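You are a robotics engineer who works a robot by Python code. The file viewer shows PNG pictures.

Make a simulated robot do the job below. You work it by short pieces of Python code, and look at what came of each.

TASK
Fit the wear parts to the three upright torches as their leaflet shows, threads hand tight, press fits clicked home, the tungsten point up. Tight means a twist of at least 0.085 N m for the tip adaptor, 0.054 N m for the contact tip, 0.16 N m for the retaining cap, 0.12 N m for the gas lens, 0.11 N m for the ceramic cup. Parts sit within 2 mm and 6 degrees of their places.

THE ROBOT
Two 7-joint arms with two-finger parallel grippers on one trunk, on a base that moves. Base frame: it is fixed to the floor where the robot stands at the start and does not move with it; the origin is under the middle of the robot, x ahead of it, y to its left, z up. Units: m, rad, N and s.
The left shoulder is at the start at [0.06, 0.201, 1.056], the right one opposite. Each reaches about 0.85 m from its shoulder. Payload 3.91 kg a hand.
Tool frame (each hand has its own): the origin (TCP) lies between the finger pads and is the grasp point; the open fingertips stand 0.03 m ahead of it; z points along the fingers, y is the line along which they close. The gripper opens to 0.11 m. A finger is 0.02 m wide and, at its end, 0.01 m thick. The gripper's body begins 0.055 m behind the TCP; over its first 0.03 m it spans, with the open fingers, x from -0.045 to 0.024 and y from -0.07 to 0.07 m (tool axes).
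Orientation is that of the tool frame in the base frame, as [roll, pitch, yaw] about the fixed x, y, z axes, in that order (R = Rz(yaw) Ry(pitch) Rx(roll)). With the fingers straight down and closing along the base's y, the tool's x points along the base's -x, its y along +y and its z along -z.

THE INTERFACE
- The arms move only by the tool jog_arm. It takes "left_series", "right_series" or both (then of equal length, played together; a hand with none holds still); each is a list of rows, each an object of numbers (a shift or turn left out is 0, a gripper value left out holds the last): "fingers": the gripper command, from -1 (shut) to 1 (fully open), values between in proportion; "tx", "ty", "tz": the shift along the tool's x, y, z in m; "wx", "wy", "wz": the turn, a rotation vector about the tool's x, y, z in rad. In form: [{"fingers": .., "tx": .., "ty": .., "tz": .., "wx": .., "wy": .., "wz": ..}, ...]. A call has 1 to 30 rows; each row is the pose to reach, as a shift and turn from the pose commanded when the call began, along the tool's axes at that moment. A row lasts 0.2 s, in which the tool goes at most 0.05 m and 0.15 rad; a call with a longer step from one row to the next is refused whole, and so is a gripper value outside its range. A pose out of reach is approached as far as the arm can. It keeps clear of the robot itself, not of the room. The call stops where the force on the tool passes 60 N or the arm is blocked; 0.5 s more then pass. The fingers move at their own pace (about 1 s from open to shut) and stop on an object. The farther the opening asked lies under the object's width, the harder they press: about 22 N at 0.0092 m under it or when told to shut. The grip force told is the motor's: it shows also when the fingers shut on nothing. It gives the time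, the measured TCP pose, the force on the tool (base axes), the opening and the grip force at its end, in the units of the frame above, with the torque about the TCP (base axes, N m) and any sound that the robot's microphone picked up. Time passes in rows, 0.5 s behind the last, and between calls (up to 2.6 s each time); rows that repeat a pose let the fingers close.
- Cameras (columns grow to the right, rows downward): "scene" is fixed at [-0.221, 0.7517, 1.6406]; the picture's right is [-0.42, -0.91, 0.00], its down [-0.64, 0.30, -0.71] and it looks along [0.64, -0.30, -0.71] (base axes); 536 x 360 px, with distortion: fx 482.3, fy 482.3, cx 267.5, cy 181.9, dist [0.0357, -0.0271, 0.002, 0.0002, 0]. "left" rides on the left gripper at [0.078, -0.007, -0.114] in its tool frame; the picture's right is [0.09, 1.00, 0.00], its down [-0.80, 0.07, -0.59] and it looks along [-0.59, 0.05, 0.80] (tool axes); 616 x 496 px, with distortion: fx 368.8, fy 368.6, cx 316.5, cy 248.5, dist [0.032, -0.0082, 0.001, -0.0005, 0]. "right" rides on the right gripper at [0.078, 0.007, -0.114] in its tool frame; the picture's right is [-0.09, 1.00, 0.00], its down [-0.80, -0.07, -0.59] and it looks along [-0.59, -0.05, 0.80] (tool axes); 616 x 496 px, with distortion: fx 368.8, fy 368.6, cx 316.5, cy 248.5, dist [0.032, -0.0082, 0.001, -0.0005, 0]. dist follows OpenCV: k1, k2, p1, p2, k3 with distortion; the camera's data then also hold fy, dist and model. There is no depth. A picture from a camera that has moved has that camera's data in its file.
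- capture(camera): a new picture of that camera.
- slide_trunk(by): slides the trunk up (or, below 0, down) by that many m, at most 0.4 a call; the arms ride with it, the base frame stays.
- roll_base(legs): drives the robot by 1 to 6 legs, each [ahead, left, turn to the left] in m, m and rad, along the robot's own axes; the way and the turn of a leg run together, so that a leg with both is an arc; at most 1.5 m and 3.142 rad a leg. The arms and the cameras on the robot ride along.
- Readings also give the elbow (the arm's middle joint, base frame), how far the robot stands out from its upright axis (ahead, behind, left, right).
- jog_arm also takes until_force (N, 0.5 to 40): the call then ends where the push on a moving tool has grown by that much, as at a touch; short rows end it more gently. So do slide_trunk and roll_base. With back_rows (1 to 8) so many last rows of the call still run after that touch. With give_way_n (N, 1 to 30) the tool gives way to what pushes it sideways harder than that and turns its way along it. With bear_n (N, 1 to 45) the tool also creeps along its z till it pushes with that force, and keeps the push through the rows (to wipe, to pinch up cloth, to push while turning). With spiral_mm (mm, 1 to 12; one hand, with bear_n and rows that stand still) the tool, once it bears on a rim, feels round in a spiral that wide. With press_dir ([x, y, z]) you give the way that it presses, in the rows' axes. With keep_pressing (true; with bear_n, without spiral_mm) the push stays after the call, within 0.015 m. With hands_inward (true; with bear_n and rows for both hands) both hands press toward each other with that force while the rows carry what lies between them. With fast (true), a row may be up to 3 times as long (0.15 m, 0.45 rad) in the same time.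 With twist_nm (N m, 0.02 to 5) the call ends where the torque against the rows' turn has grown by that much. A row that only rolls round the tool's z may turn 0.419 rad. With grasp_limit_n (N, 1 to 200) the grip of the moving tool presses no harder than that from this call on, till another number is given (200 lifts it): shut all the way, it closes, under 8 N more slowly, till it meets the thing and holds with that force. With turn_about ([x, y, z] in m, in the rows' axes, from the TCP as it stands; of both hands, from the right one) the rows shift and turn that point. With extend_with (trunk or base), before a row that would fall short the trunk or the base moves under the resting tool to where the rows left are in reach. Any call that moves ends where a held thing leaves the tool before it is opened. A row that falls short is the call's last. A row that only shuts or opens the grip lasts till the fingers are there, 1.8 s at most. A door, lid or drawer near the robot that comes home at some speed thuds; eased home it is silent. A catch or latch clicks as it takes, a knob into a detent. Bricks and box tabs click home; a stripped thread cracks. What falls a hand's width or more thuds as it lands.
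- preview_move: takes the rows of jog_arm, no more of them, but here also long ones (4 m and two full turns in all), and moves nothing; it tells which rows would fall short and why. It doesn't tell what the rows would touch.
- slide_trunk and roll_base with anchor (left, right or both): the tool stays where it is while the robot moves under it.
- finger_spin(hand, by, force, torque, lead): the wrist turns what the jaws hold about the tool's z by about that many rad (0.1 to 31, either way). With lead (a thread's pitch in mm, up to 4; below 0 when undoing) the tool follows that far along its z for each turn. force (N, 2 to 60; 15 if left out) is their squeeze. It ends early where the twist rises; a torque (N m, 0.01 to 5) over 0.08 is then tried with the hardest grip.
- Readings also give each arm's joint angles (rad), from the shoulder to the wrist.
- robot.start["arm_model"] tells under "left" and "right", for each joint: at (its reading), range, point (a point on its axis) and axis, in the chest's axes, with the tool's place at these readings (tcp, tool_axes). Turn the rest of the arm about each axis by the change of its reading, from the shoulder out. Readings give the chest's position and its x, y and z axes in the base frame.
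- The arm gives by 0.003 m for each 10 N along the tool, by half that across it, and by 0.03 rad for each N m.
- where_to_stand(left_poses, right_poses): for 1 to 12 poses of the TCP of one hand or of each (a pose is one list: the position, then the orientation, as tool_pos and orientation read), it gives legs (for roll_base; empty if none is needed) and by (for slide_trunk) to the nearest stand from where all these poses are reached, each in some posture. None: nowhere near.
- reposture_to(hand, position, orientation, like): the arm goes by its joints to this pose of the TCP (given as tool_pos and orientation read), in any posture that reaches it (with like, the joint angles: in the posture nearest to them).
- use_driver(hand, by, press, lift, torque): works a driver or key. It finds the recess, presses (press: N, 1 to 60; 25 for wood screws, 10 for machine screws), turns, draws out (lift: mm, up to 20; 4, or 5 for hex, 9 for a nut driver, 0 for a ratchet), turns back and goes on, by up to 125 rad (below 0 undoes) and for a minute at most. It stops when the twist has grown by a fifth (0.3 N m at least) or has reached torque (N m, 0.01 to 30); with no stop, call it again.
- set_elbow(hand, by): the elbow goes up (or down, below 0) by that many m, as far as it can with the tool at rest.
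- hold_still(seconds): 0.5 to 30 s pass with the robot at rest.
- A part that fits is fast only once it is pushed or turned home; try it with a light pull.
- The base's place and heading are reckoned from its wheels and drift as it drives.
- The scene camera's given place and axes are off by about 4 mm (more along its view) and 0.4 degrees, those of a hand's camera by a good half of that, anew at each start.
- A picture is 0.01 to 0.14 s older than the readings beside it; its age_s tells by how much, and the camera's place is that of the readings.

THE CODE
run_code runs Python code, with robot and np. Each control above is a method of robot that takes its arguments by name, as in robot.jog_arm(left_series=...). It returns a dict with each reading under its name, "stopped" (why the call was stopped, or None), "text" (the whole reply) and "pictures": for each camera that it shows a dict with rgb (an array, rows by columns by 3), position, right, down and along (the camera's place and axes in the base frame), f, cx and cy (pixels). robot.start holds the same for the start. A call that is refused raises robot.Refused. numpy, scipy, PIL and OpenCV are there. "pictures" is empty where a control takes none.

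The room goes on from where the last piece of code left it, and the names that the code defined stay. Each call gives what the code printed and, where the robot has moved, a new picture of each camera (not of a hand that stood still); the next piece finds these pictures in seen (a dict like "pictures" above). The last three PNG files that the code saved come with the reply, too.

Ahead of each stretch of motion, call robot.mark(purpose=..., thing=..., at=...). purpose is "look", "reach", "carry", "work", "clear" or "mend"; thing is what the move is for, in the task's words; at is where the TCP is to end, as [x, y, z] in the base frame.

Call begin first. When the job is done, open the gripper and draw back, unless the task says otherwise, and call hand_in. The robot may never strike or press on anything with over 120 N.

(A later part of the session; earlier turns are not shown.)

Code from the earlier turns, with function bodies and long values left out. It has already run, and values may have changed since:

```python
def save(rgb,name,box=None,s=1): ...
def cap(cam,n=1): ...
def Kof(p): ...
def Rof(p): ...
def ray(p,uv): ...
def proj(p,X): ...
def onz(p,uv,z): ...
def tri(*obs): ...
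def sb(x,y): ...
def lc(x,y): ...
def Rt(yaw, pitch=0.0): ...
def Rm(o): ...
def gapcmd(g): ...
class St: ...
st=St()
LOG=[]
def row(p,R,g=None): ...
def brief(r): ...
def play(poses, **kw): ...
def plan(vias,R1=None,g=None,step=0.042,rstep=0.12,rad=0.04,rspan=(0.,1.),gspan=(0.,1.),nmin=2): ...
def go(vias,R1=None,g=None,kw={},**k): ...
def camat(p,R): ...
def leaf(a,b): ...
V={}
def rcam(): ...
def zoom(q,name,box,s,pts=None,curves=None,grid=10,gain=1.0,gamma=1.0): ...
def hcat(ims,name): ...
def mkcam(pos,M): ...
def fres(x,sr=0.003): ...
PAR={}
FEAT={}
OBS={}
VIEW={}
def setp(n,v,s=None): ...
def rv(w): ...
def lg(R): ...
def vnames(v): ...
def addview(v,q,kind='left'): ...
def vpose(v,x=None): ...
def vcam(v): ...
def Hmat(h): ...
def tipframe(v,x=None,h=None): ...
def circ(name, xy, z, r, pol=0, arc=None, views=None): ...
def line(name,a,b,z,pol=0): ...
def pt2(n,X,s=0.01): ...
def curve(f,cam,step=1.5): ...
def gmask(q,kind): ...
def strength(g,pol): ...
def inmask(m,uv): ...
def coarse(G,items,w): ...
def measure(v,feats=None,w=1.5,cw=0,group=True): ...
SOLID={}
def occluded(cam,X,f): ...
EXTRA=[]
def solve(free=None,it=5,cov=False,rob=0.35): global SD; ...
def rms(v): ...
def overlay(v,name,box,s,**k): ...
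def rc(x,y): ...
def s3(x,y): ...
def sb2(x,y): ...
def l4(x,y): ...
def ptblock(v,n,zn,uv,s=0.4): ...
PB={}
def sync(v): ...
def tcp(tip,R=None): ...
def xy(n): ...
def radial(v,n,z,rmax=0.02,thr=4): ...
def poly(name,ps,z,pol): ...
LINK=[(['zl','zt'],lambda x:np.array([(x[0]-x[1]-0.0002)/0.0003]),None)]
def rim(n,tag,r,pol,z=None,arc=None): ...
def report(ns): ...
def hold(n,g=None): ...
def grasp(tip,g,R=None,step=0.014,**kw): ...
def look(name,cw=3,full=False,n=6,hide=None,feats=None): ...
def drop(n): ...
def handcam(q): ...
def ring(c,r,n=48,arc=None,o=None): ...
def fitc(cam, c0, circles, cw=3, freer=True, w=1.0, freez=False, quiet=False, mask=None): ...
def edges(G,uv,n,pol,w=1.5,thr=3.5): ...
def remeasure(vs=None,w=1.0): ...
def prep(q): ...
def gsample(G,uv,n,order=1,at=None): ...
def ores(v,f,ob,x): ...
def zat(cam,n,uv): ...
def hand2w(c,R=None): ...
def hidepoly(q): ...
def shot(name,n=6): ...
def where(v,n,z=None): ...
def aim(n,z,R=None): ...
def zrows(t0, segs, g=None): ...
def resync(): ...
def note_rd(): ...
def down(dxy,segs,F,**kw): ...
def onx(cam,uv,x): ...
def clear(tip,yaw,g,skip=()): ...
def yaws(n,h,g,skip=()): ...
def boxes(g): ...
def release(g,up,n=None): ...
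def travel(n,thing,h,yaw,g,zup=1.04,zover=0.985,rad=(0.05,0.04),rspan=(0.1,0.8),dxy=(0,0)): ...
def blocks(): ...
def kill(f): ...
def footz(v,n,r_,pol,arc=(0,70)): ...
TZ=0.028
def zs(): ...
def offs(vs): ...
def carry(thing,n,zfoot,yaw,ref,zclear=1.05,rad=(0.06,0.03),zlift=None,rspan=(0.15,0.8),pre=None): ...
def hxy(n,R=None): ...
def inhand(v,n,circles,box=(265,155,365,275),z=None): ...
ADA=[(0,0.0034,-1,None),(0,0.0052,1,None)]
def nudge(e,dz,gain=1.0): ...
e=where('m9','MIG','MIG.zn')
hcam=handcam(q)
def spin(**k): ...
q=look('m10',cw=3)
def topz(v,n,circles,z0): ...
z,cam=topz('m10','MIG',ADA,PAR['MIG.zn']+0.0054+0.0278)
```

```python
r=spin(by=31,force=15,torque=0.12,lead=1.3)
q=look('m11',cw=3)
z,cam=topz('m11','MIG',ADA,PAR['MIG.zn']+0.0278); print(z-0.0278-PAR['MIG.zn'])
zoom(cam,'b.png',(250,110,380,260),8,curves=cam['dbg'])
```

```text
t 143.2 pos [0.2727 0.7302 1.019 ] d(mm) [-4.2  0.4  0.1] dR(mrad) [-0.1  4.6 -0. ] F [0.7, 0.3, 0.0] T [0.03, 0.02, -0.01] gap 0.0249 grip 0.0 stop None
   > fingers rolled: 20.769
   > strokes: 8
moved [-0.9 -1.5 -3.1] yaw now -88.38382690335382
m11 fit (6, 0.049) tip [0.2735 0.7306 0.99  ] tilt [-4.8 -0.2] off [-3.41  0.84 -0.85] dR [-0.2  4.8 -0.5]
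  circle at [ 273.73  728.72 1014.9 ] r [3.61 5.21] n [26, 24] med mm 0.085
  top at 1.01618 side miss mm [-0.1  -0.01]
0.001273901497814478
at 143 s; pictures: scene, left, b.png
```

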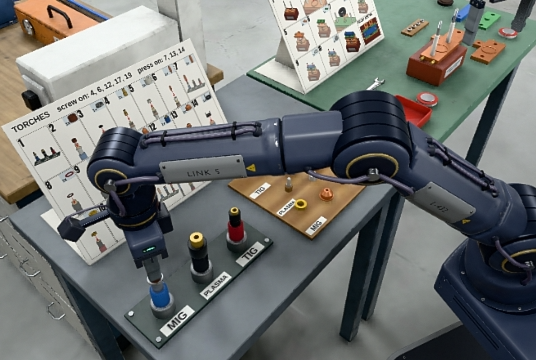

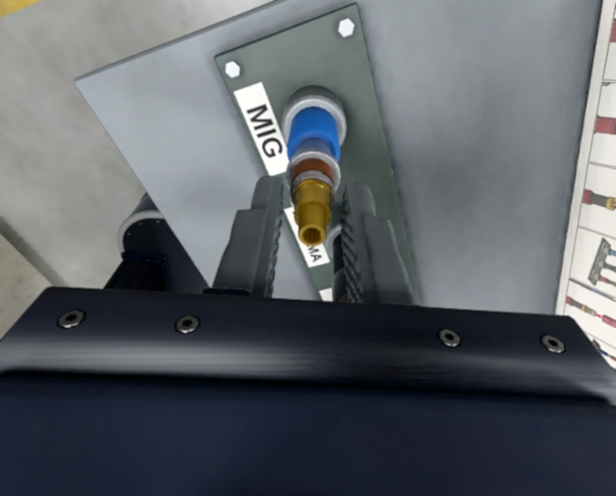

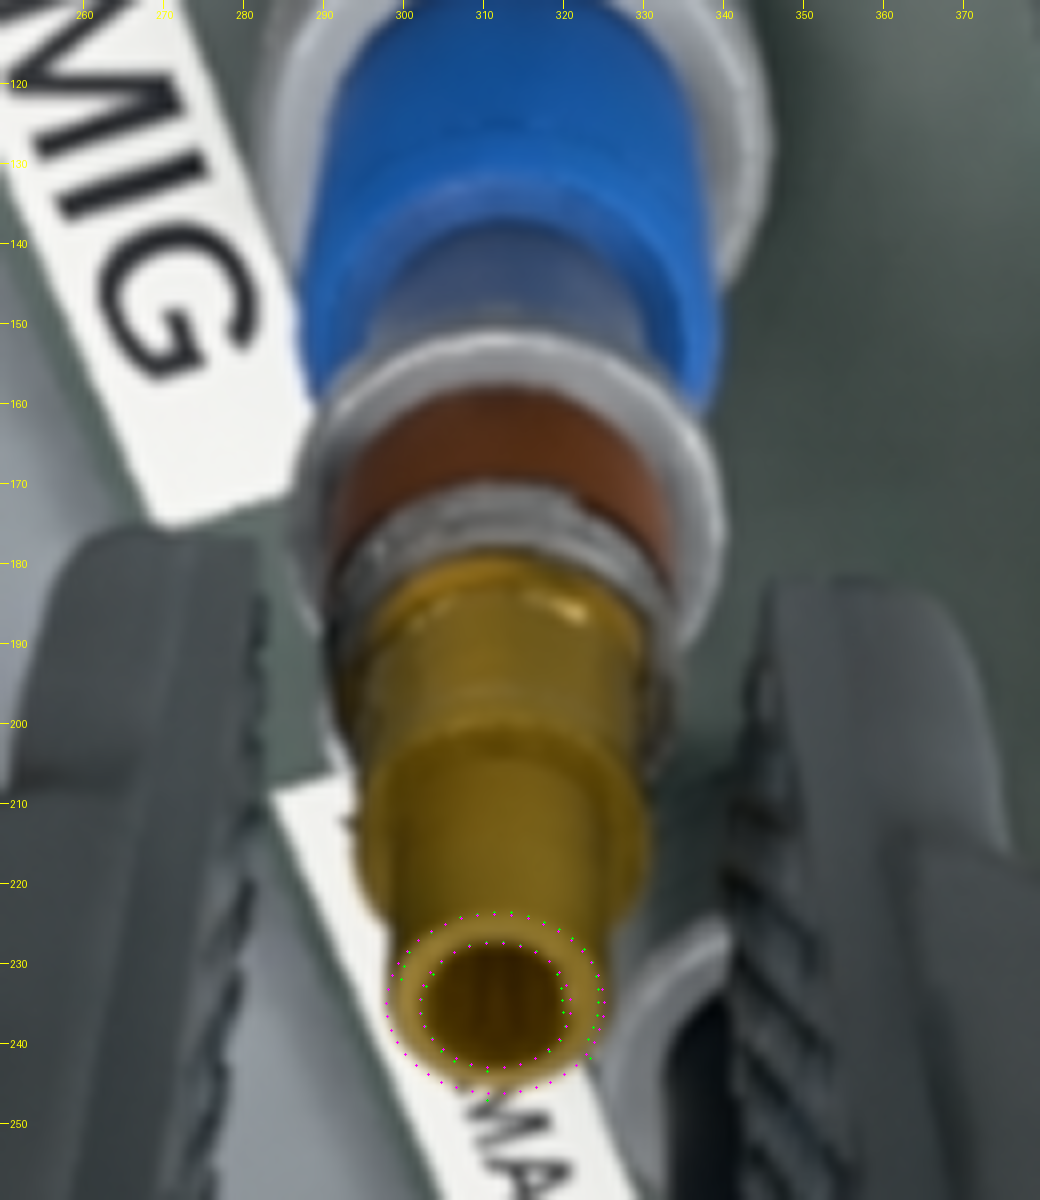

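```python
print(r['text']); print([k for k in r if not k.startswith(('left','right'))])
r=spin(by=12,force=15,torque=0.12,lead=1.25)
print(r['text'])
q=look('m12',cw=3)
z,cam=topz('m12','MIG',ADA,PAR['MIG.zn']+0.0278); print(z-0.0278-PAR['MIG.zn'])
zoom(cam,'b.png',(250,110,380,260),8,curves=cam['dbg'])
```

```text
time: 143.2
left_tool_pos: [0.2727, 0.7302, 1.019]
left_orientation: [-3.137, 0.0, 1.599]
left_contact_force: [0.7, 0.3, 0.0]
left_mean force: [0.49, 0.03, 0.22]
left_torque: [0.03, 0.02, -0.01]
left_finger_gap: 0.0249
left_gripper_force: 0.0
left_joint angles: [1.15, 0.559, 0.07, 0.845, -0.201, 1.428, -2.642]
left_elbow: [0.1326, 0.4549, 1.2704]
right_tool_pos: [0.3767, 0.002, 1.2093]
right_orientation: [-3.138, -0.003, 3.141]
right_contact_force: [0.6, -0.1, 0.6]
right_mean force: [0.2, 0.08, -0.12]
right_torque: [0.0, 0.01, 0.0]
right_finger_gap: 0.1101
right_gripper_force: 0.2
right_joint angles: [-0.506, 0.433, 0.408, 1.293, -0.384, 1.724, 0.899]
right_elbow: [0.184, -0.2444, 1.3673]
trunk travel left (down, up): [-0.5, 0.09]
robot x, y, heading: [-0.0008, -0.0028, 0.002]
stands out: [0.43, 0.287, 0.834, 0.318]
chest position: [0.0002, 0.0015, 1.0565]
chest axes: [[1.0, 0.0, -0.0013], [0.0, 1.0, -0.0016], [0.0013, 0.0016, 1.0]]
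fingers rolled: 20.769
strokes: 8
['stopped', 'text', 'time', 'trunk travel left (down, up)', 'robot x, y, heading', 'stands out', 'chest position', 'chest axes', 'fingers rolled', 'strokes', 'pictures']
t 175.0 pos [0.2731 0.7313 1.0174] d(mm) [-3.8  1.5  0.1] dR(mrad) [-1.4  3.9  0. ] F [0.4, 0.4, 0.1] T [0.0, -0.02, -0.02] gap 0.0248 grip 0.1 stop the twist at the wrist rose to the torque asked for
   > fingers rolled: 3.334
   > strokes: 4
   > stopped: the twist at the wrist rose to the torque asked for
moved [ 0.4  1.1 -1.6] yaw now 80.82046191296357
time: 175.0
left_tool_pos: [0.2731, 0.7313, 1.0174]
left_orientation: [3.138, -0.002, -1.731]
left_contact_force: [0.4, 0.4, 0.1]
left_mean force: [0.11, -0.2, 0.19]
left_torque: [0.0, -0.02, -0.02]
left_finger_gap: 0.0248
left_gripper_force: 0.1
left_joint angles: [0.922, 0.579, -0.415, 0.848, 0.108, 1.421, 0.176]
left_elbow: [0.1724, 0.4359, 1.2701]
right_tool_pos: [0.3767, 0.0019, 1.2094]
right_orientation: [-3.138, -0.003, 3.141]
right_contact_force: [0.5, 0.3, -0.1]
right_mean force: [-0.05, -0.06, 0.05]
right_torque: [0.02, -0.02, 0.01]
right_finger_gap: 0.1101
right_gripper_force: 0.1
right_joint angles: [-0.506, 0.433, 0.41, 1.295, -0.384, 1.724, 0.899]
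right_elbow: [0.184, -0.2444, 1.3673]
trunk travel left (down, up): [-0.5, 0.09]
robot x, y, heading: [-0.0008, -0.0028, 0.002]
stands out: [0.43, 0.287, 0.778, 0.318]
chest position: [0.0003, 0.0014, 1.0565]
chest axes: [[1.0, 0.0, -0.0014], [0.0, 1.0, -0.0015], [0.0014, 0.0015, 1.0]]
fingers rolled: 3.334
strokes: 4
stopped: the twist at the wrist rose to the torque asked for
m12 fit (5, 0.052) tip [0.2736 0.7292 0.9903] tilt [-5.6 -2.3] off [-3.31 -0.56  1.08] dR [-2.3  5.6  1.2]
  circle at [ 273.88  729.73 1014.9 ] r [3.74 5.01] n [23, 19] med mm 0.064
  top at 1.01513 side miss mm [ 0.13 -0.01]
0.0002254187673349506
at 175 s; pictures: scene, left, b.png
```

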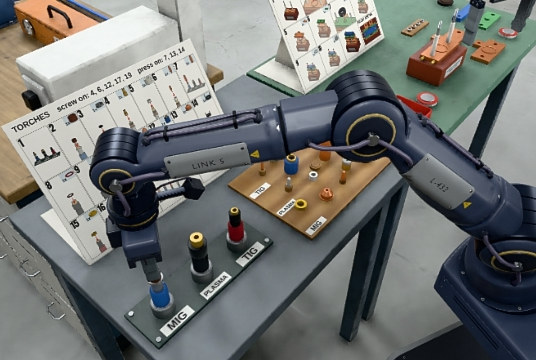

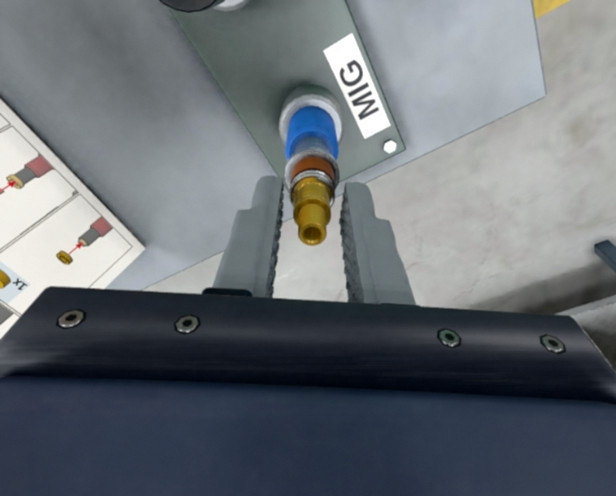

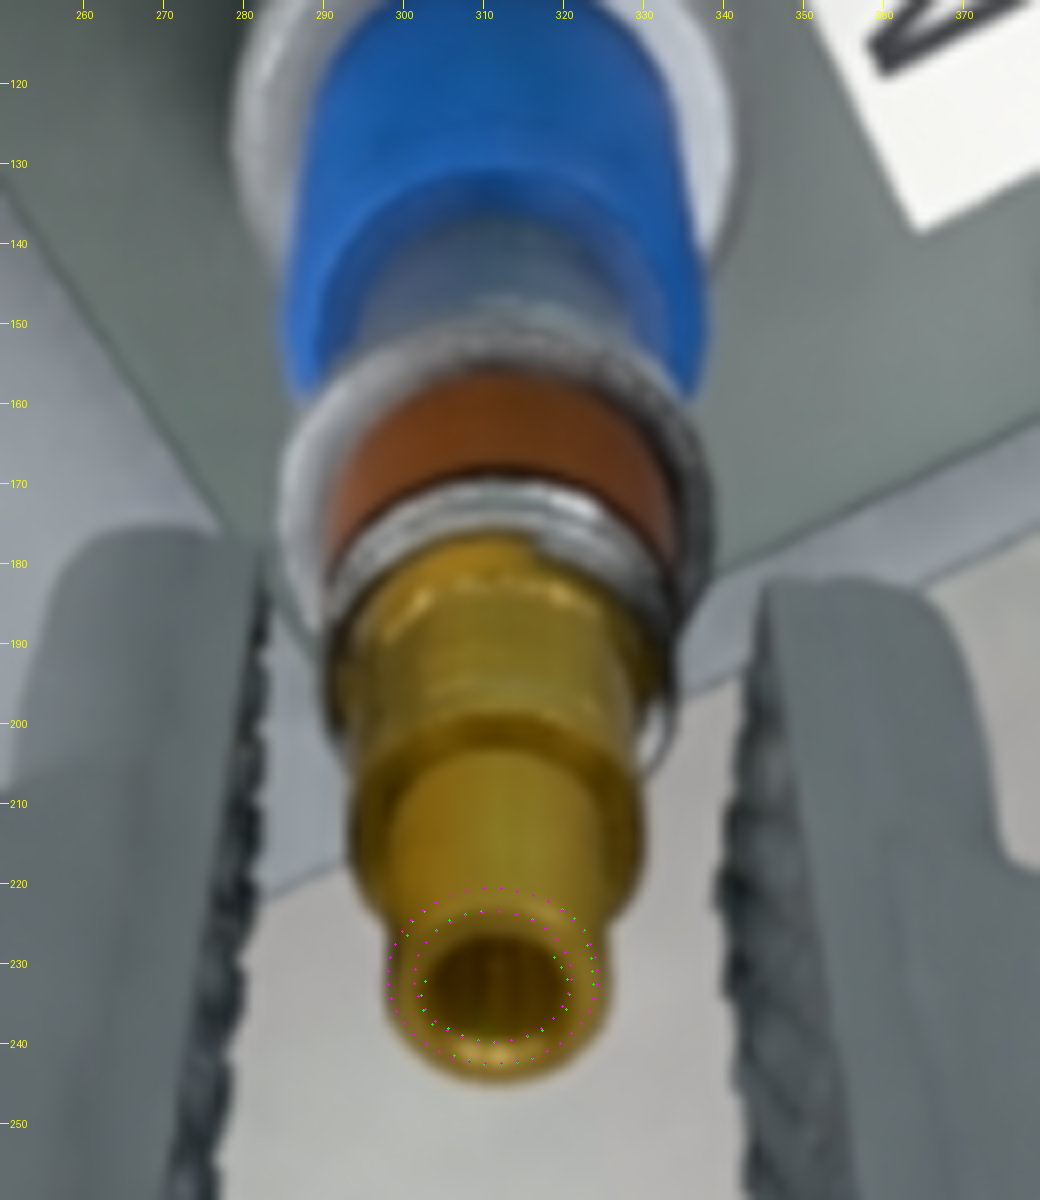

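```python
FEAT['MIG_s']['on']=False; FEAT['MIG_n']['on']=False
MIGTOP=1.0157
SOLID['MIG']=lambda:(PAR['MIG.x'],PAR['MIG.y'],[(0.87,0.895,0.023),(0.895,0.935,0.017),(0.935,PAR['MIG.zf'],0.0135),(PAR['MIG.zf'],MIGTOP,0.010)])
yaws('diff',0.004,0.03)
st.R=Rt(80.8); st.off=np.array([-0.0018,-0.0012,0.0008])
robot.mark(purpose='clear',thing='tip adaptor',at=(st.p+[0,0,0.06]).tolist())
r=travel('diff','diffuser',0.03,22,0.031,zup=1.075,zover=1.01,rad=(0.04,0.06))
q=look('df1',cw=4,full=True); report(['diff','tip','noz','shield','lens','gask'])
overlay('df1','a.png',(0,0,616,300),2.6)
```

```text
diff [(-120, 8.0, 'noz'), (-105, 8.0, 'noz'), (-90, 8.3, 'noz'), (-75, 7.2, 'cap'), (-60, 8.8, 'cap'), (-45, 8.3, 'cap'), (-30, 7.4, 'cap'), (-15, 11.0, 'noz'), (0, 8.0, 'noz'), (15, 8.0, 'noz'), (30, 8.0, 'noz'), (45, 8.0, 'noz'), (60, 8.0, 'noz'), (75, 11.2, 'noz'), (90, 9.9, 'cap'), (105, 7.2, 'cap'), (120, 8.8, 'cap')]
t 178.7 pos [0.4549 0.3291 0.9241] d(mm) [-0.8  1.1 -1.8] dR(mrad) [-4.3  3.7  6.6] F [0.1, -0.7, -1.0] T [-0.02, 0.02, 0.0] gap 0.0306 grip 0.0 stop None
   > left joints allow a turn about the tool's z of: [3.84, -3.491]
df1 fit (16, 0.085) tip [0.4543 0.3286 0.8954] tilt [-3.8 -4.1] off [-1.45  0.55 -2.5 ] dR [-4.1  3.8  5.7]
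diff [0.4539 0.327 ] h 13.57 {'ri': np.float64(5.78), 'ro': np.float64(9.53)} {}
tip [0.4157 0.2722] h 33.27 {} {}
noz [0.5054 0.2668] h 76.86 {'ri': np.float64(7.36), 'ro': np.float64(10.12)} {}
shield [0.3929 0.3271] h 19.31 {'ri': np.float64(2.79)} {}
lens [0.4531 0.2402] h 24.63 {'ri': np.float64(2.93), 'ro': np.float64(9.62)} {}
gask [0.39   0.3928] h 8.78 {'ri': np.float64(7.74), 'ro': np.float64(12.96)} {}
at 179 s; pictures: scene, left, a.png
```

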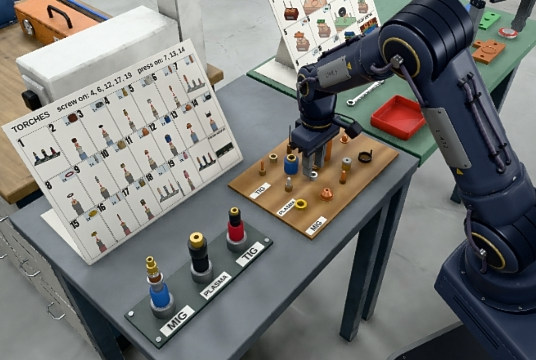

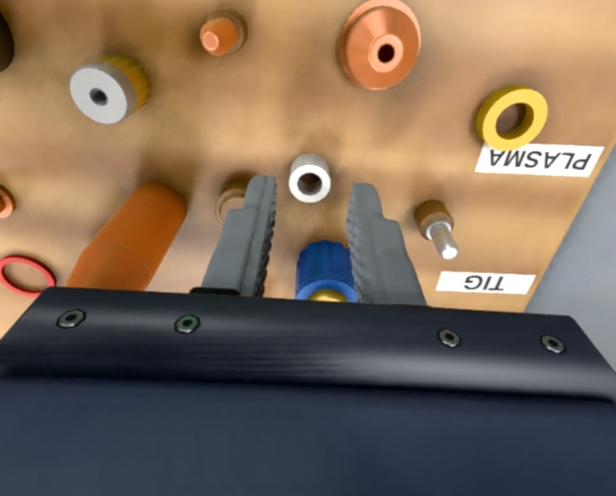

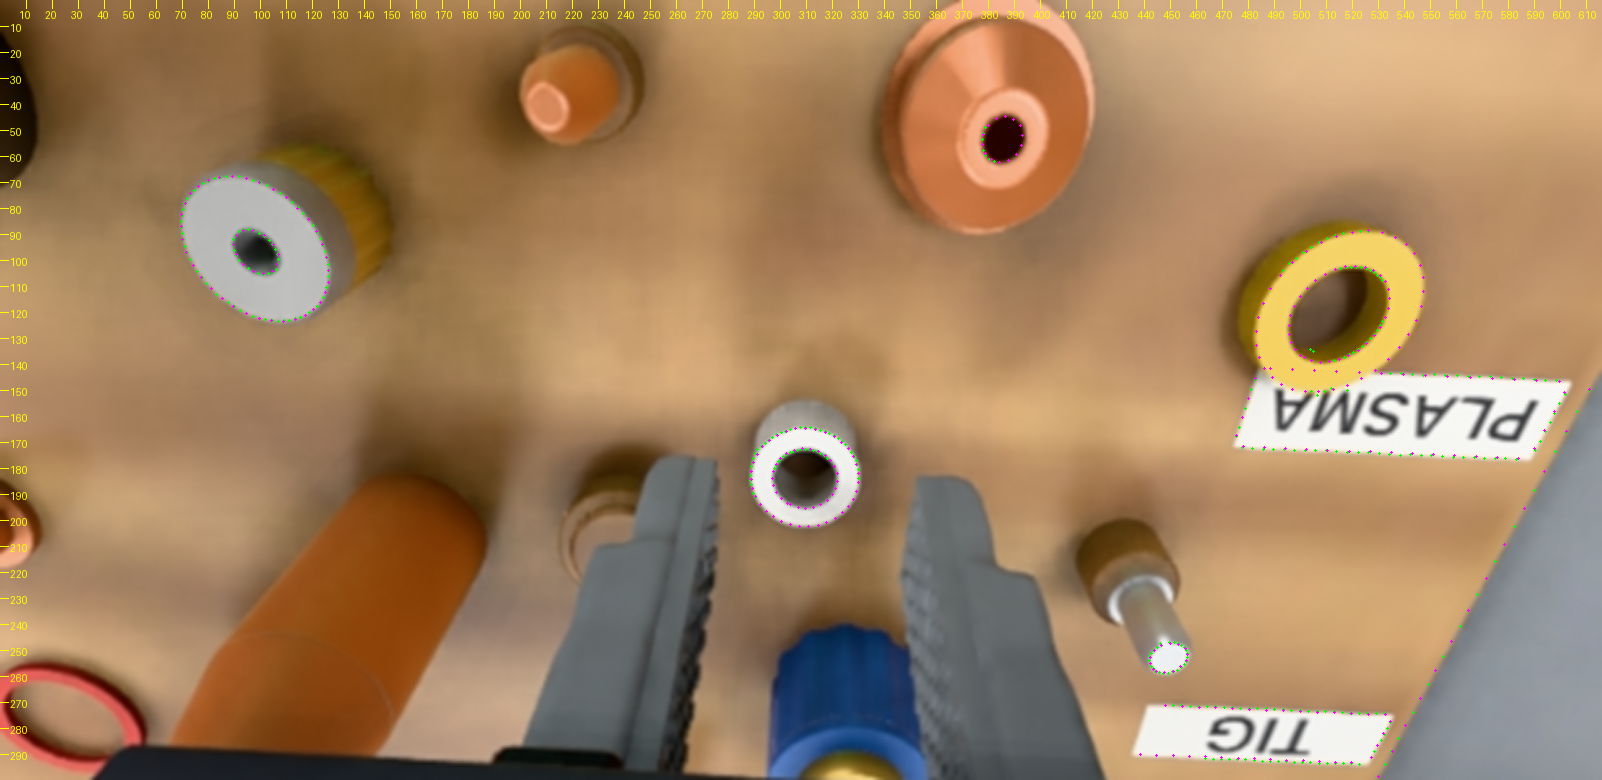

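```python
def anchor(v,off=(-0.0017,-0.001,0.0007),dyaw=-0.0012):
    p,R=tipframe(v); w=lg(R@st.R.T); st.R=rv([0,0,w[2]-dyaw])@st.R
    st.p=p-st.R[:,2]*TZ-np.array(off); VIEW[v]['q']['cmd']=(st.p.copy(),st.R.copy()); sync(v)
anchor('df1')
tip=[*hxy('diff'),zs()+0.0045]
robot.mark(purpose='reach',thing='diffuser',at=tcp(tip).tolist())
r=grasp(tip,0.011,step=0.012)
drop('diff'); q=look('df2',cw=3); p,R=tipframe('df2'); print('tip over tray',p[2]-zs())
DIF=[(0,0.0058,-1,None),(0,0.0095,1,None)]
fitc(vcam('df1'),[*xy('diff'),PAR['diff.z']],DIF)
c=inhand('df2','diff',DIF,box=(265,155,365,255))
```

```text
t 180.7 pos [0.4535 0.3262 0.9039] d(mm) [-2.1 -1.6  2.5] dR(mrad) [ 0.3  3.4 -3.3] F [0.3, 0.5, 0.4] T [-0.01, 0.02, 0.0] gap 0.0177 grip 15.9 stop None
   > left joints allow a turn about the tool's z of: [3.84, -3.491]
df2 fit (11, 0.147) tip [0.453  0.3269 0.8758] tilt [-4.  -0.7] off [-2.63 -0.88  2.4 ] dR [-0.7  4.  -5.1]
tip over tray 0.006195171038423708
  circle at [453.84 326.91 882.51] r [5.65 9.59] n [45, 72] med mm 0.033
  expected [ 0.79 -0.25  6.68]
  circle at [0.98 0.11 6.68] r [5.7  9.53] n [45, 69] med mm 0.027
at 181 s; pictures: scene, left, a.png
```

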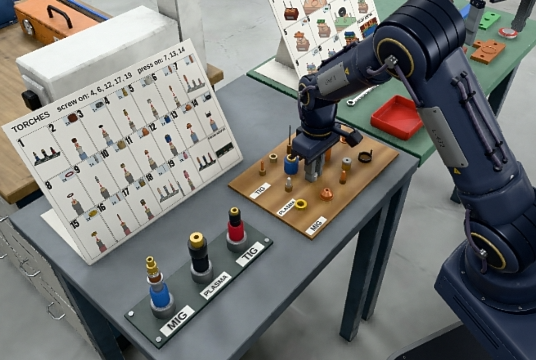

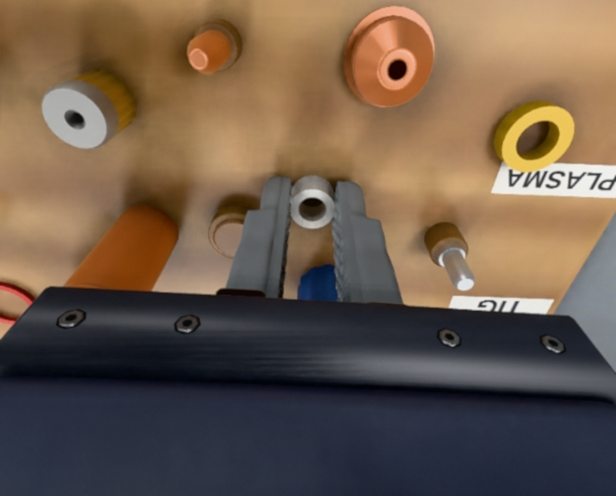

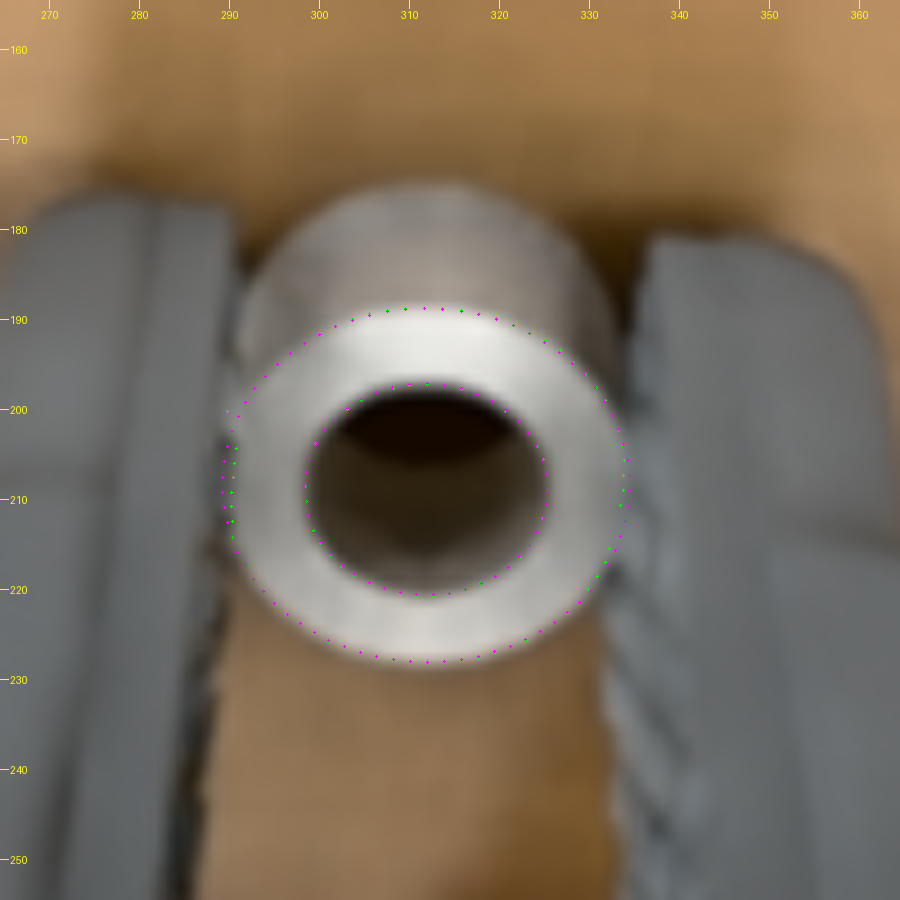

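```python
st.held=(np.array([0.0009,0.0001,-0.0062]),[(0,0.013,0.0096)])
anchor('df2',off=(-0.0021,-0.0009,0.0015),dyaw=-0.003)
pt2('M2',xy('MIG')+[-0.0001,0.00025],0.0005); setp('M2.z',MIGTOP,0.0007)
LINK.append((['M2.x','M2.y','MIG.x','MIG.y'],lambda x:np.array([x[0]-x[2]+0.00003,x[1]-x[3]-0.0002])/0.00012,None)); EXTRA[:]=list(PB.values())+LINK
def carry(thing,n,zfoot,yaw,off,zclear=1.05,rad=(0.06,0.03),zlift=None,rspan=(0.15,0.8),pre=None,dR=(-0.001,0.0035,-0.0015)):
    st.off=np.array(off)*1e-3; st.dR=np.array(dR); R=Rt(yaw); t=aim(n,zfoot,R)
    robot.mark(purpose='carry',thing=thing,at=t.tolist())
    a=st.p.copy(); a[2]=(zlift or zclear)+TZ; b=t.copy(); b[2]=max(zclear+TZ,t[2]+0.045)
    return go((pre or [])+[a,b,t],R,rad=rad,rspan=rspan)
r=carry('diffuser','M2',MIGTOP+0.009,22,(-2.6,-0.6,0.7),zclear=1.06,zlift=1.05)
q=look('m13',cw=4,full=True); e=where('m13','M2'); report(['MIG','M2'])
hcam=handcam(q); c,rs=fitc(hcam,[0,0,0.0067],DIF)
cam=vcam('m13'); zoom(cam,'b.png',(250,110,380,260),8,curves=[proj(cam,ring(np.r_[xy('M2'),MIGTOP],0.0052)[0]),proj(cam,ring(np.r_[xy('M2'),MIGTOP-0.0138],0.0076)[0])])
```

```text
t 184.7 pos [0.2743 0.729  1.0619] d(mm) [-1.2 -1.   3.7] dR(mrad) [-0.   4.3  1.6] F [0.1, -0.5, -0.2] T [0.02, -0.02, -0.03] gap 0.0178 grip 13.5 stop None
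   > left joints allow a turn about the tool's z of: [2.269, -4.014]
m13 fit (14, 0.085) tip [0.2746 0.7293 1.0332] tilt [-3.2 -0.4] off [-0.89 -0.69  2.98] dR [-0.4  3.2  2. ]
  part foot from M2 [ 1.64 -0.02 11.28]
MIG [0.2738 0.7296] h 128.73 {'rs': np.float64(2.93), 'rn': np.float64(7.2), 'rf': np.float64(13.32), 'rnb': np.float64(7.63)} {'zn': np.float64(118.26), 'zf': np.float64(96.86)}
M2 [0.2737 0.7298] h 146.68 {} {}
  circle at [0.91 0.11 6.7 ] r [5.76 9.48] n [46, 67] med mm 0.046
at 185 s; pictures: scene, left, b.png
```

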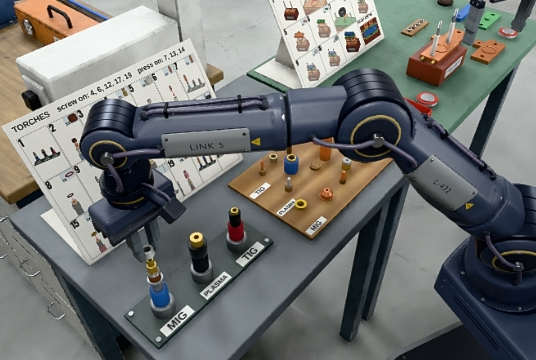

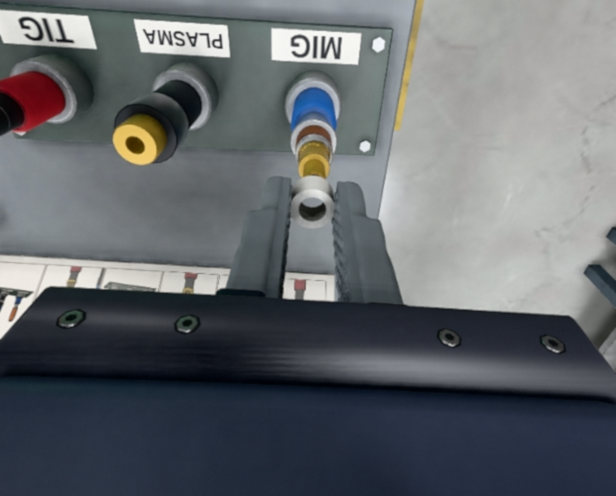

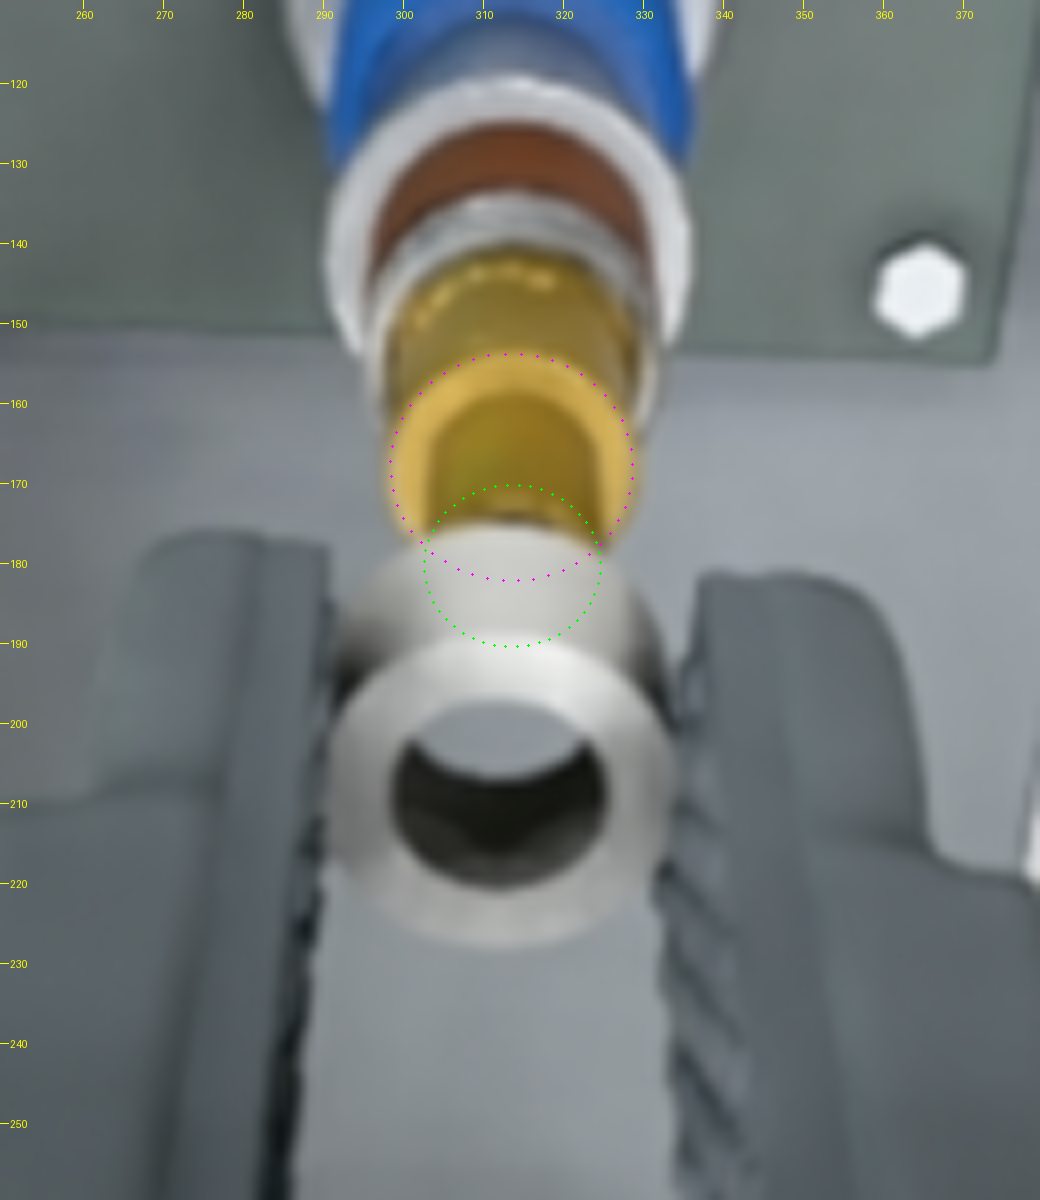

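```python
def sink(e,dz,gain=0.85):
    t=st.p-np.r_[e[:2]*gain,0]; fr=(0.3,0.62,0.87,1.0) if dz>0.005 else (0.4,1.0)
    return play([(t-[0,0,dz*f],st.R,None) for f in fr])
r=sink(e,e[2]-0.0025)
q=look('m14',cw=3); e=where('m14','M2')
```

```text
t 185.9 pos [0.2744 0.7289 1.0516] d(mm) [ 0.3 -1.1  2.2] dR(mrad) [-0.   4.3  3.6] F [-0.2, 0.1, 0.3] T [-0.02, 0.0, -0.01] gap 0.0178 grip 13.5 stop None
   > left joints allow a turn about the tool's z of: [2.269, -4.014]
m14 fit (14, 0.068) tip [0.2738 0.7292 1.0238] tilt [-3.9 -0.7] off [-0.31 -0.81  2.38] dR [-0.7  3.9  2.5]
  part foot from M2 [ 0.82 -0.12  1.91]
at 186 s; pictures: scene, left
```

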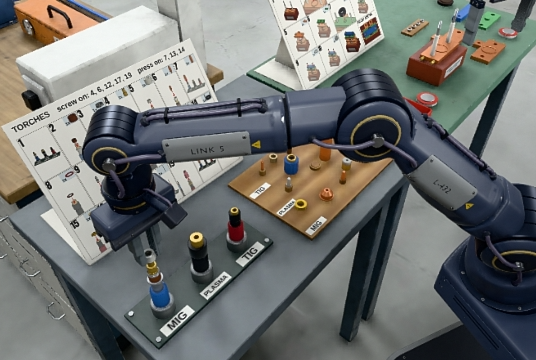

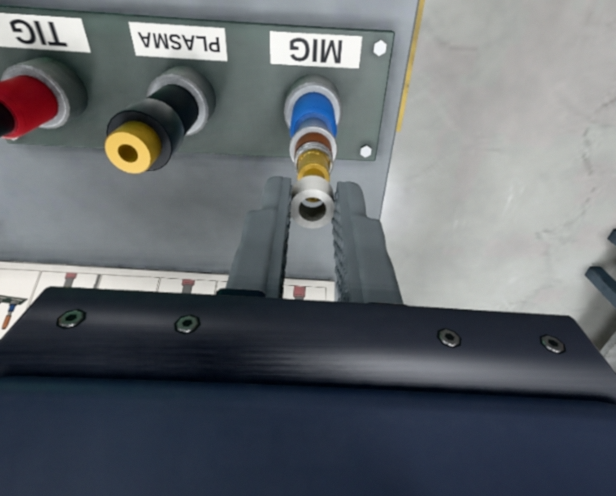

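```python
r=down(-e[:2],[(0.0004,.001),(0.0035,.001),(0.009,.003),(0.006,.001)],4.5)
q=look('m15',cw=3); e=where('m15','M2')
cam=vcam('m15'); zoom(cam,'b.png',(250,110,380,260),8)
```

```text
t 189.2 pos [0.2735 0.7295 1.0365] d(mm) [ -0.6  -0.5 -12.9] dR(mrad) [-0.6  3.   3.6] F [1.1, -1.4, 1.1] T [-0.01, -0.05, -0.02] gap 0.0178 grip 13.5 stop stopped in row 14 (left hand): the force on the tool changed by as much as was asked; the commanded pose now lies on the row's line, as far along as the tool got
   > left joints allow a turn about the tool's z of: [2.269, -4.014]
   > stopped in row 14 (left hand): the force on the tool changed by as much as was asked; the commanded pose now lies on the row's line, as far along as the tool got
m15 fit (14, 0.071) tip [0.2724 0.7295 1.0085] tilt [-1.9 -1.9] off [-0.85 -0.65  2.18] dR [-1.9  1.9  2.4]
  part foot from M2 [ -0.53   0.16 -13.4 ]
at 189 s; pictures: scene, left, b.png
```

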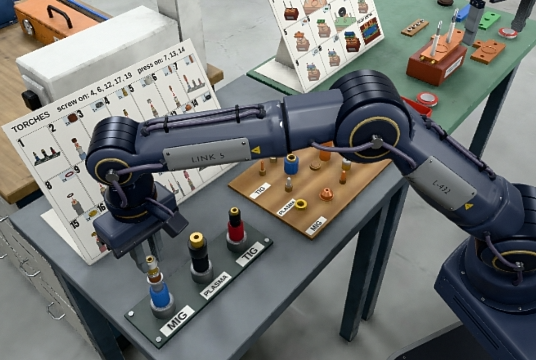

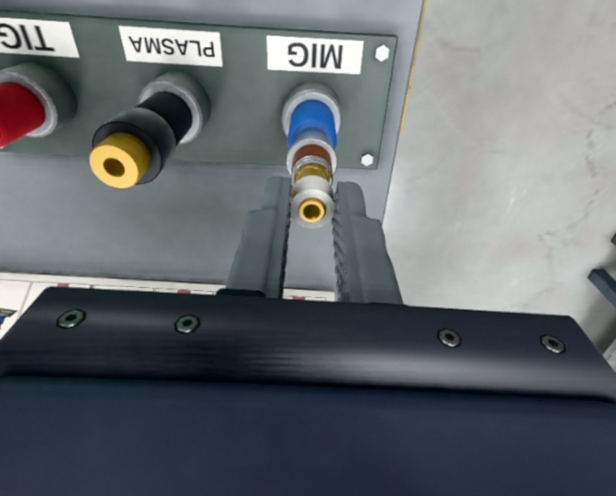

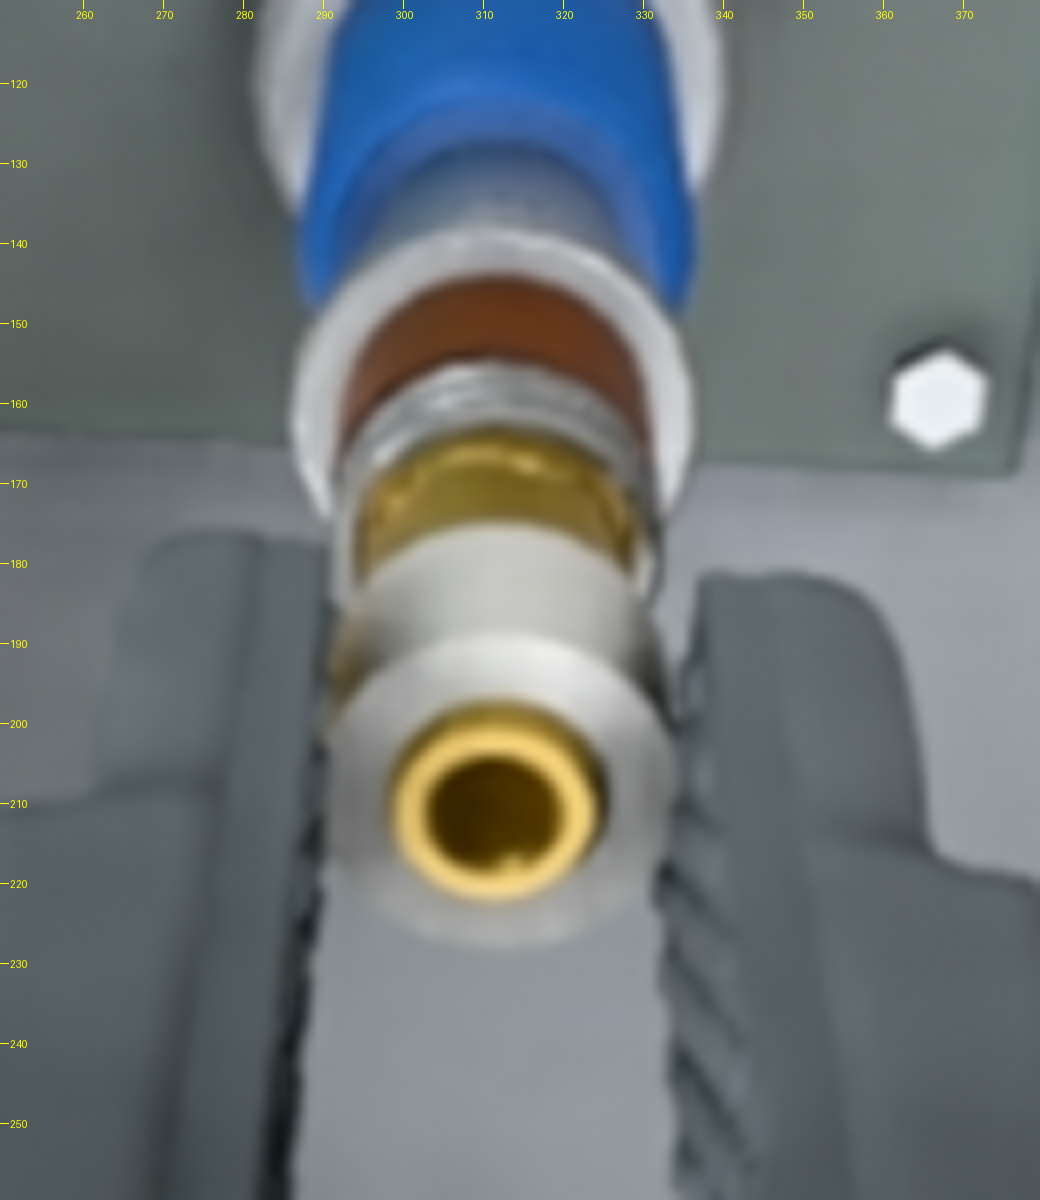

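```python
V['m15']['hide']=[]
rim('M2','i',3.45,-1); rim('M2','o',5.2,1)
for f in ('M2_i','M2_o'): FEAT[f]['views']=lambda v:v.startswith('m') or v.startswith('p')
_occ=occluded
def occluded(cam,X,f): return _occ(cam,X,{'M2':'MIG','P2':'PLA','T2':'TIG'}.get(f.split('_')[0],f))
measure('m15',['M2_i','M2_o'],cw=2); print([k for k in OBS if k[0]=='m15'])
print(radial('df1','tip',PAR['tip.z'],0.008))
rim('tip','o',2.5,1); FEAT['tip_o']['views']=lambda v:v not in('S0','L0')
for v in ('df1','df2','R0'): measure(v,['tip_o'],cw=2)
solve(it=3); remeasure(['df1','df2','m15']); solve(it=2); report(['M2','MIG','tip','shield','gask'])
hcat([zoom(vcam('df1'),None,(180,0,270,75),8),zoom(vcam('df2'),None,(170,10,260,85),8)],'a.png')
hcat([zoom(vcam('R0'),None,(545,55,595,95),14),zoom(vcam('S0'),None,(330,163,356,190),22)],'b.png')
zoom(V['leaf1'],'c.png',(165,130,205,175),20)
```

```text
[('m15', 'lq_1'), ('m15', 'lq_2'), ('m15', 'lq_3'), ('m15', 'lr_0'), ('m15', 'lr_1'), ('m15', 'lr_2'), ('m15', 'lr_3'), ('m15', 'ls_0'), ('m15', 'ls_1'), ('m15', 'ls_2'), ('m15', 'ls_3'), ('m15', 'PLA_i'), ('m15', 'PLA_o'), ('m15', 'MIG_f'), ('m15', 'M2_i'), ('m15', 'M2_o')]
[(np.float64(2.2), -13.7), (np.float64(2.6), -13.2), (np.float64(3.0), -9.6)]
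M2 [0.2737 0.7298] h 147.48 {'ri': np.float64(3.57), 'ro': np.float64(5.14)} {}
MIG [0.2738 0.7296] h 128.74 {'rs': np.float64(2.93), 'rn': np.float64(7.2), 'rf': np.float64(13.31), 'rnb': np.float64(7.62)} {'zn': np.float64(118.27), 'zf': np.float64(96.84)}
tip [0.4149 0.2721] h 33.13 {'ro': np.float64(2.56)} {}
shield [0.3927 0.327 ] h 19.6 {'ri': np.float64(2.97)} {}
gask [0.3901 0.3927] h 8.49 {'ri': np.float64(7.72), 'ro': np.float64(13.01)} {}
at 189 s; pictures: a.png, b.png, c.png
```

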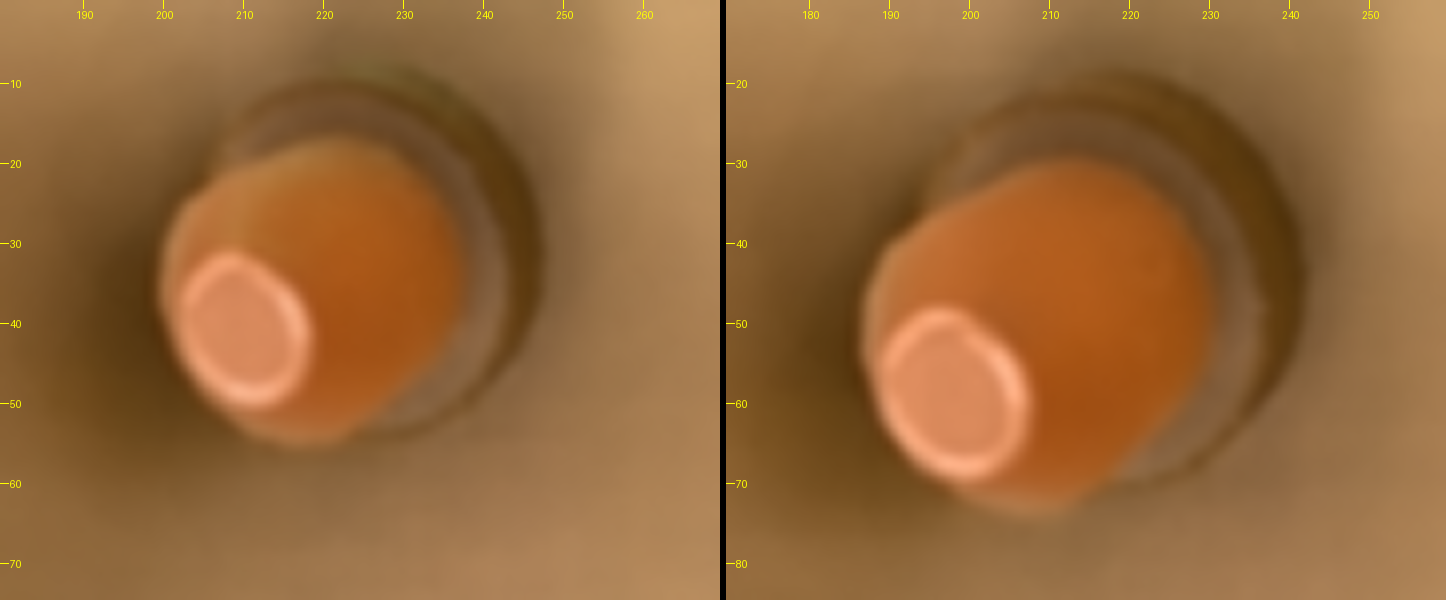

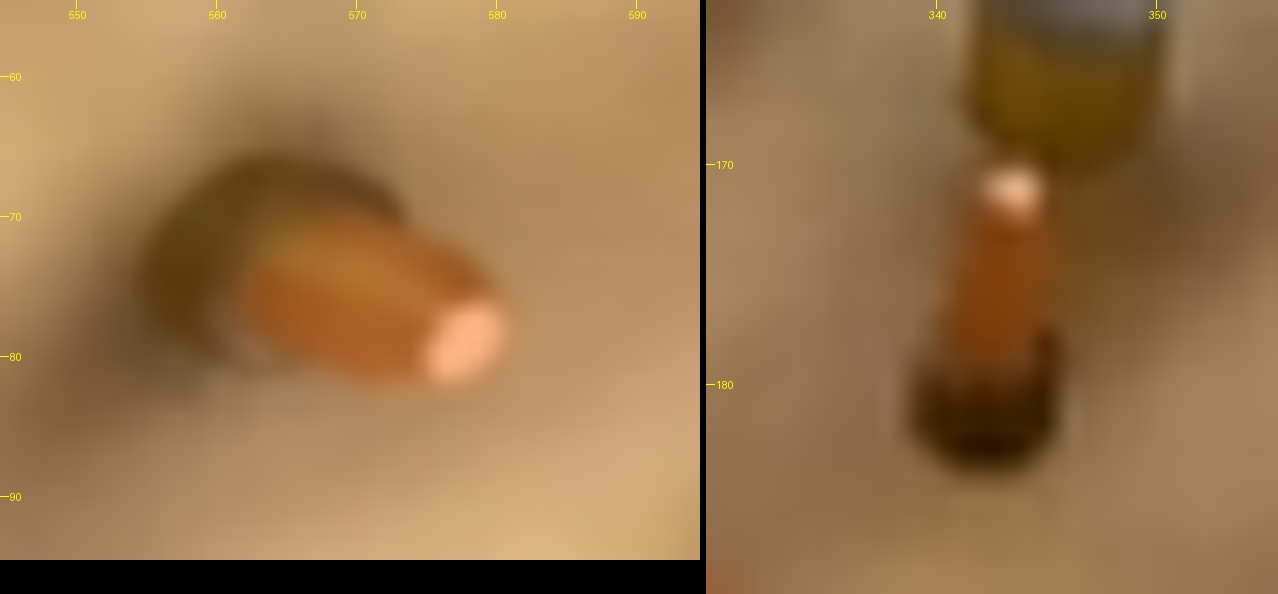

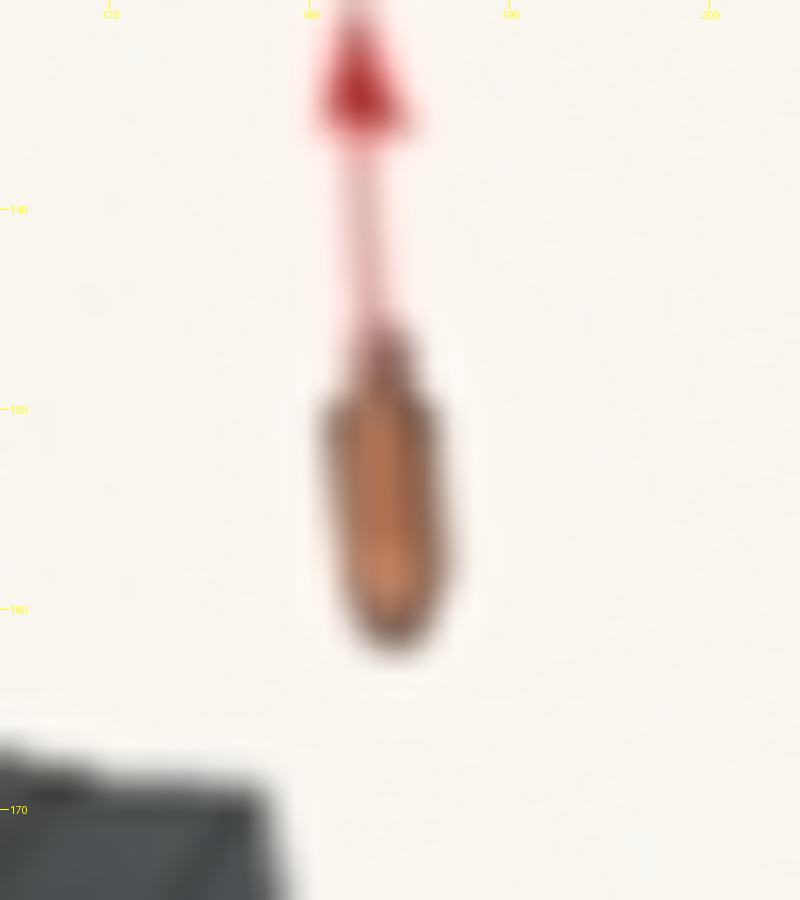

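```python
print(clear([*xy('tip'),zs()+0.012],22,0.024,('tip',)))
anchor('m15',off=(-0.0022,-0.0007,0.0005),dyaw=-0.0012)
release(0.03,0.06,'diffuser')
st.off=np.array([-0.0019,-0.0009,0.0005])
r=travel('tip','contact tip',0.04,22,0.024,zup=1.07,zover=1.0,rad=(0.04,0.06))
q=look('tp1',cw=4,full=True); report(['tip','lens','guide','pnoz','oring']); print(tipframe('tp1')[0][:2]-xy('tip'))
overlay('tp1','a.png',(0,0,616,300),2.6); overlay('tp1','b.png',(260,130,360,230),10)
```

```text
(15.5, 'lens')
t 190.1 pos [0.2723 0.7296 1.0365] d(mm) [-2.4 -0.6  1.2] dR(mrad) [-3.   3.1 -8.1] F [-0.4, -0.2, -0.5] T [0.02, 0.01, 0.01] gap 0.0298 grip 0.2 stop None
   > left joints allow a turn about the tool's z of: [2.269, -4.014]
t 194.5 pos [0.4131 0.2702 0.9351] d(mm) [-3.7 -2.8 -0.7] dR(mrad) [-0.6  3.  -6.4] F [-0.4, 0.1, 1.6] T [-0.05, 0.03, 0.0] gap 0.0246 grip 0.1 stop None
   > left joints allow a turn about the tool's z of: [4.014, -3.665]
tp1 fit (14, 0.08) tip [0.413  0.2698 0.9064] tilt [-3.1 -0.4] off [-3.89 -3.16 -1.43] dR [-0.4  3.1 -6. ]
tip [0.4149 0.2722] h 33.08 {'ro': np.float64(2.53)} {}
lens [0.453  0.2402] h 24.57 {'ri': np.float64(3.0), 'ro': np.float64(9.61)} {}
guide [0.4602 0.1842] h 9.1 {} {}
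pnoz [0.5337 0.196 ] h 21.27 {} {}
oring [0.5842 0.2116] h 4.61 {} {}
[-0.002  -0.0024]
at 195 s; pictures: scene, left, a.png, b.png
```

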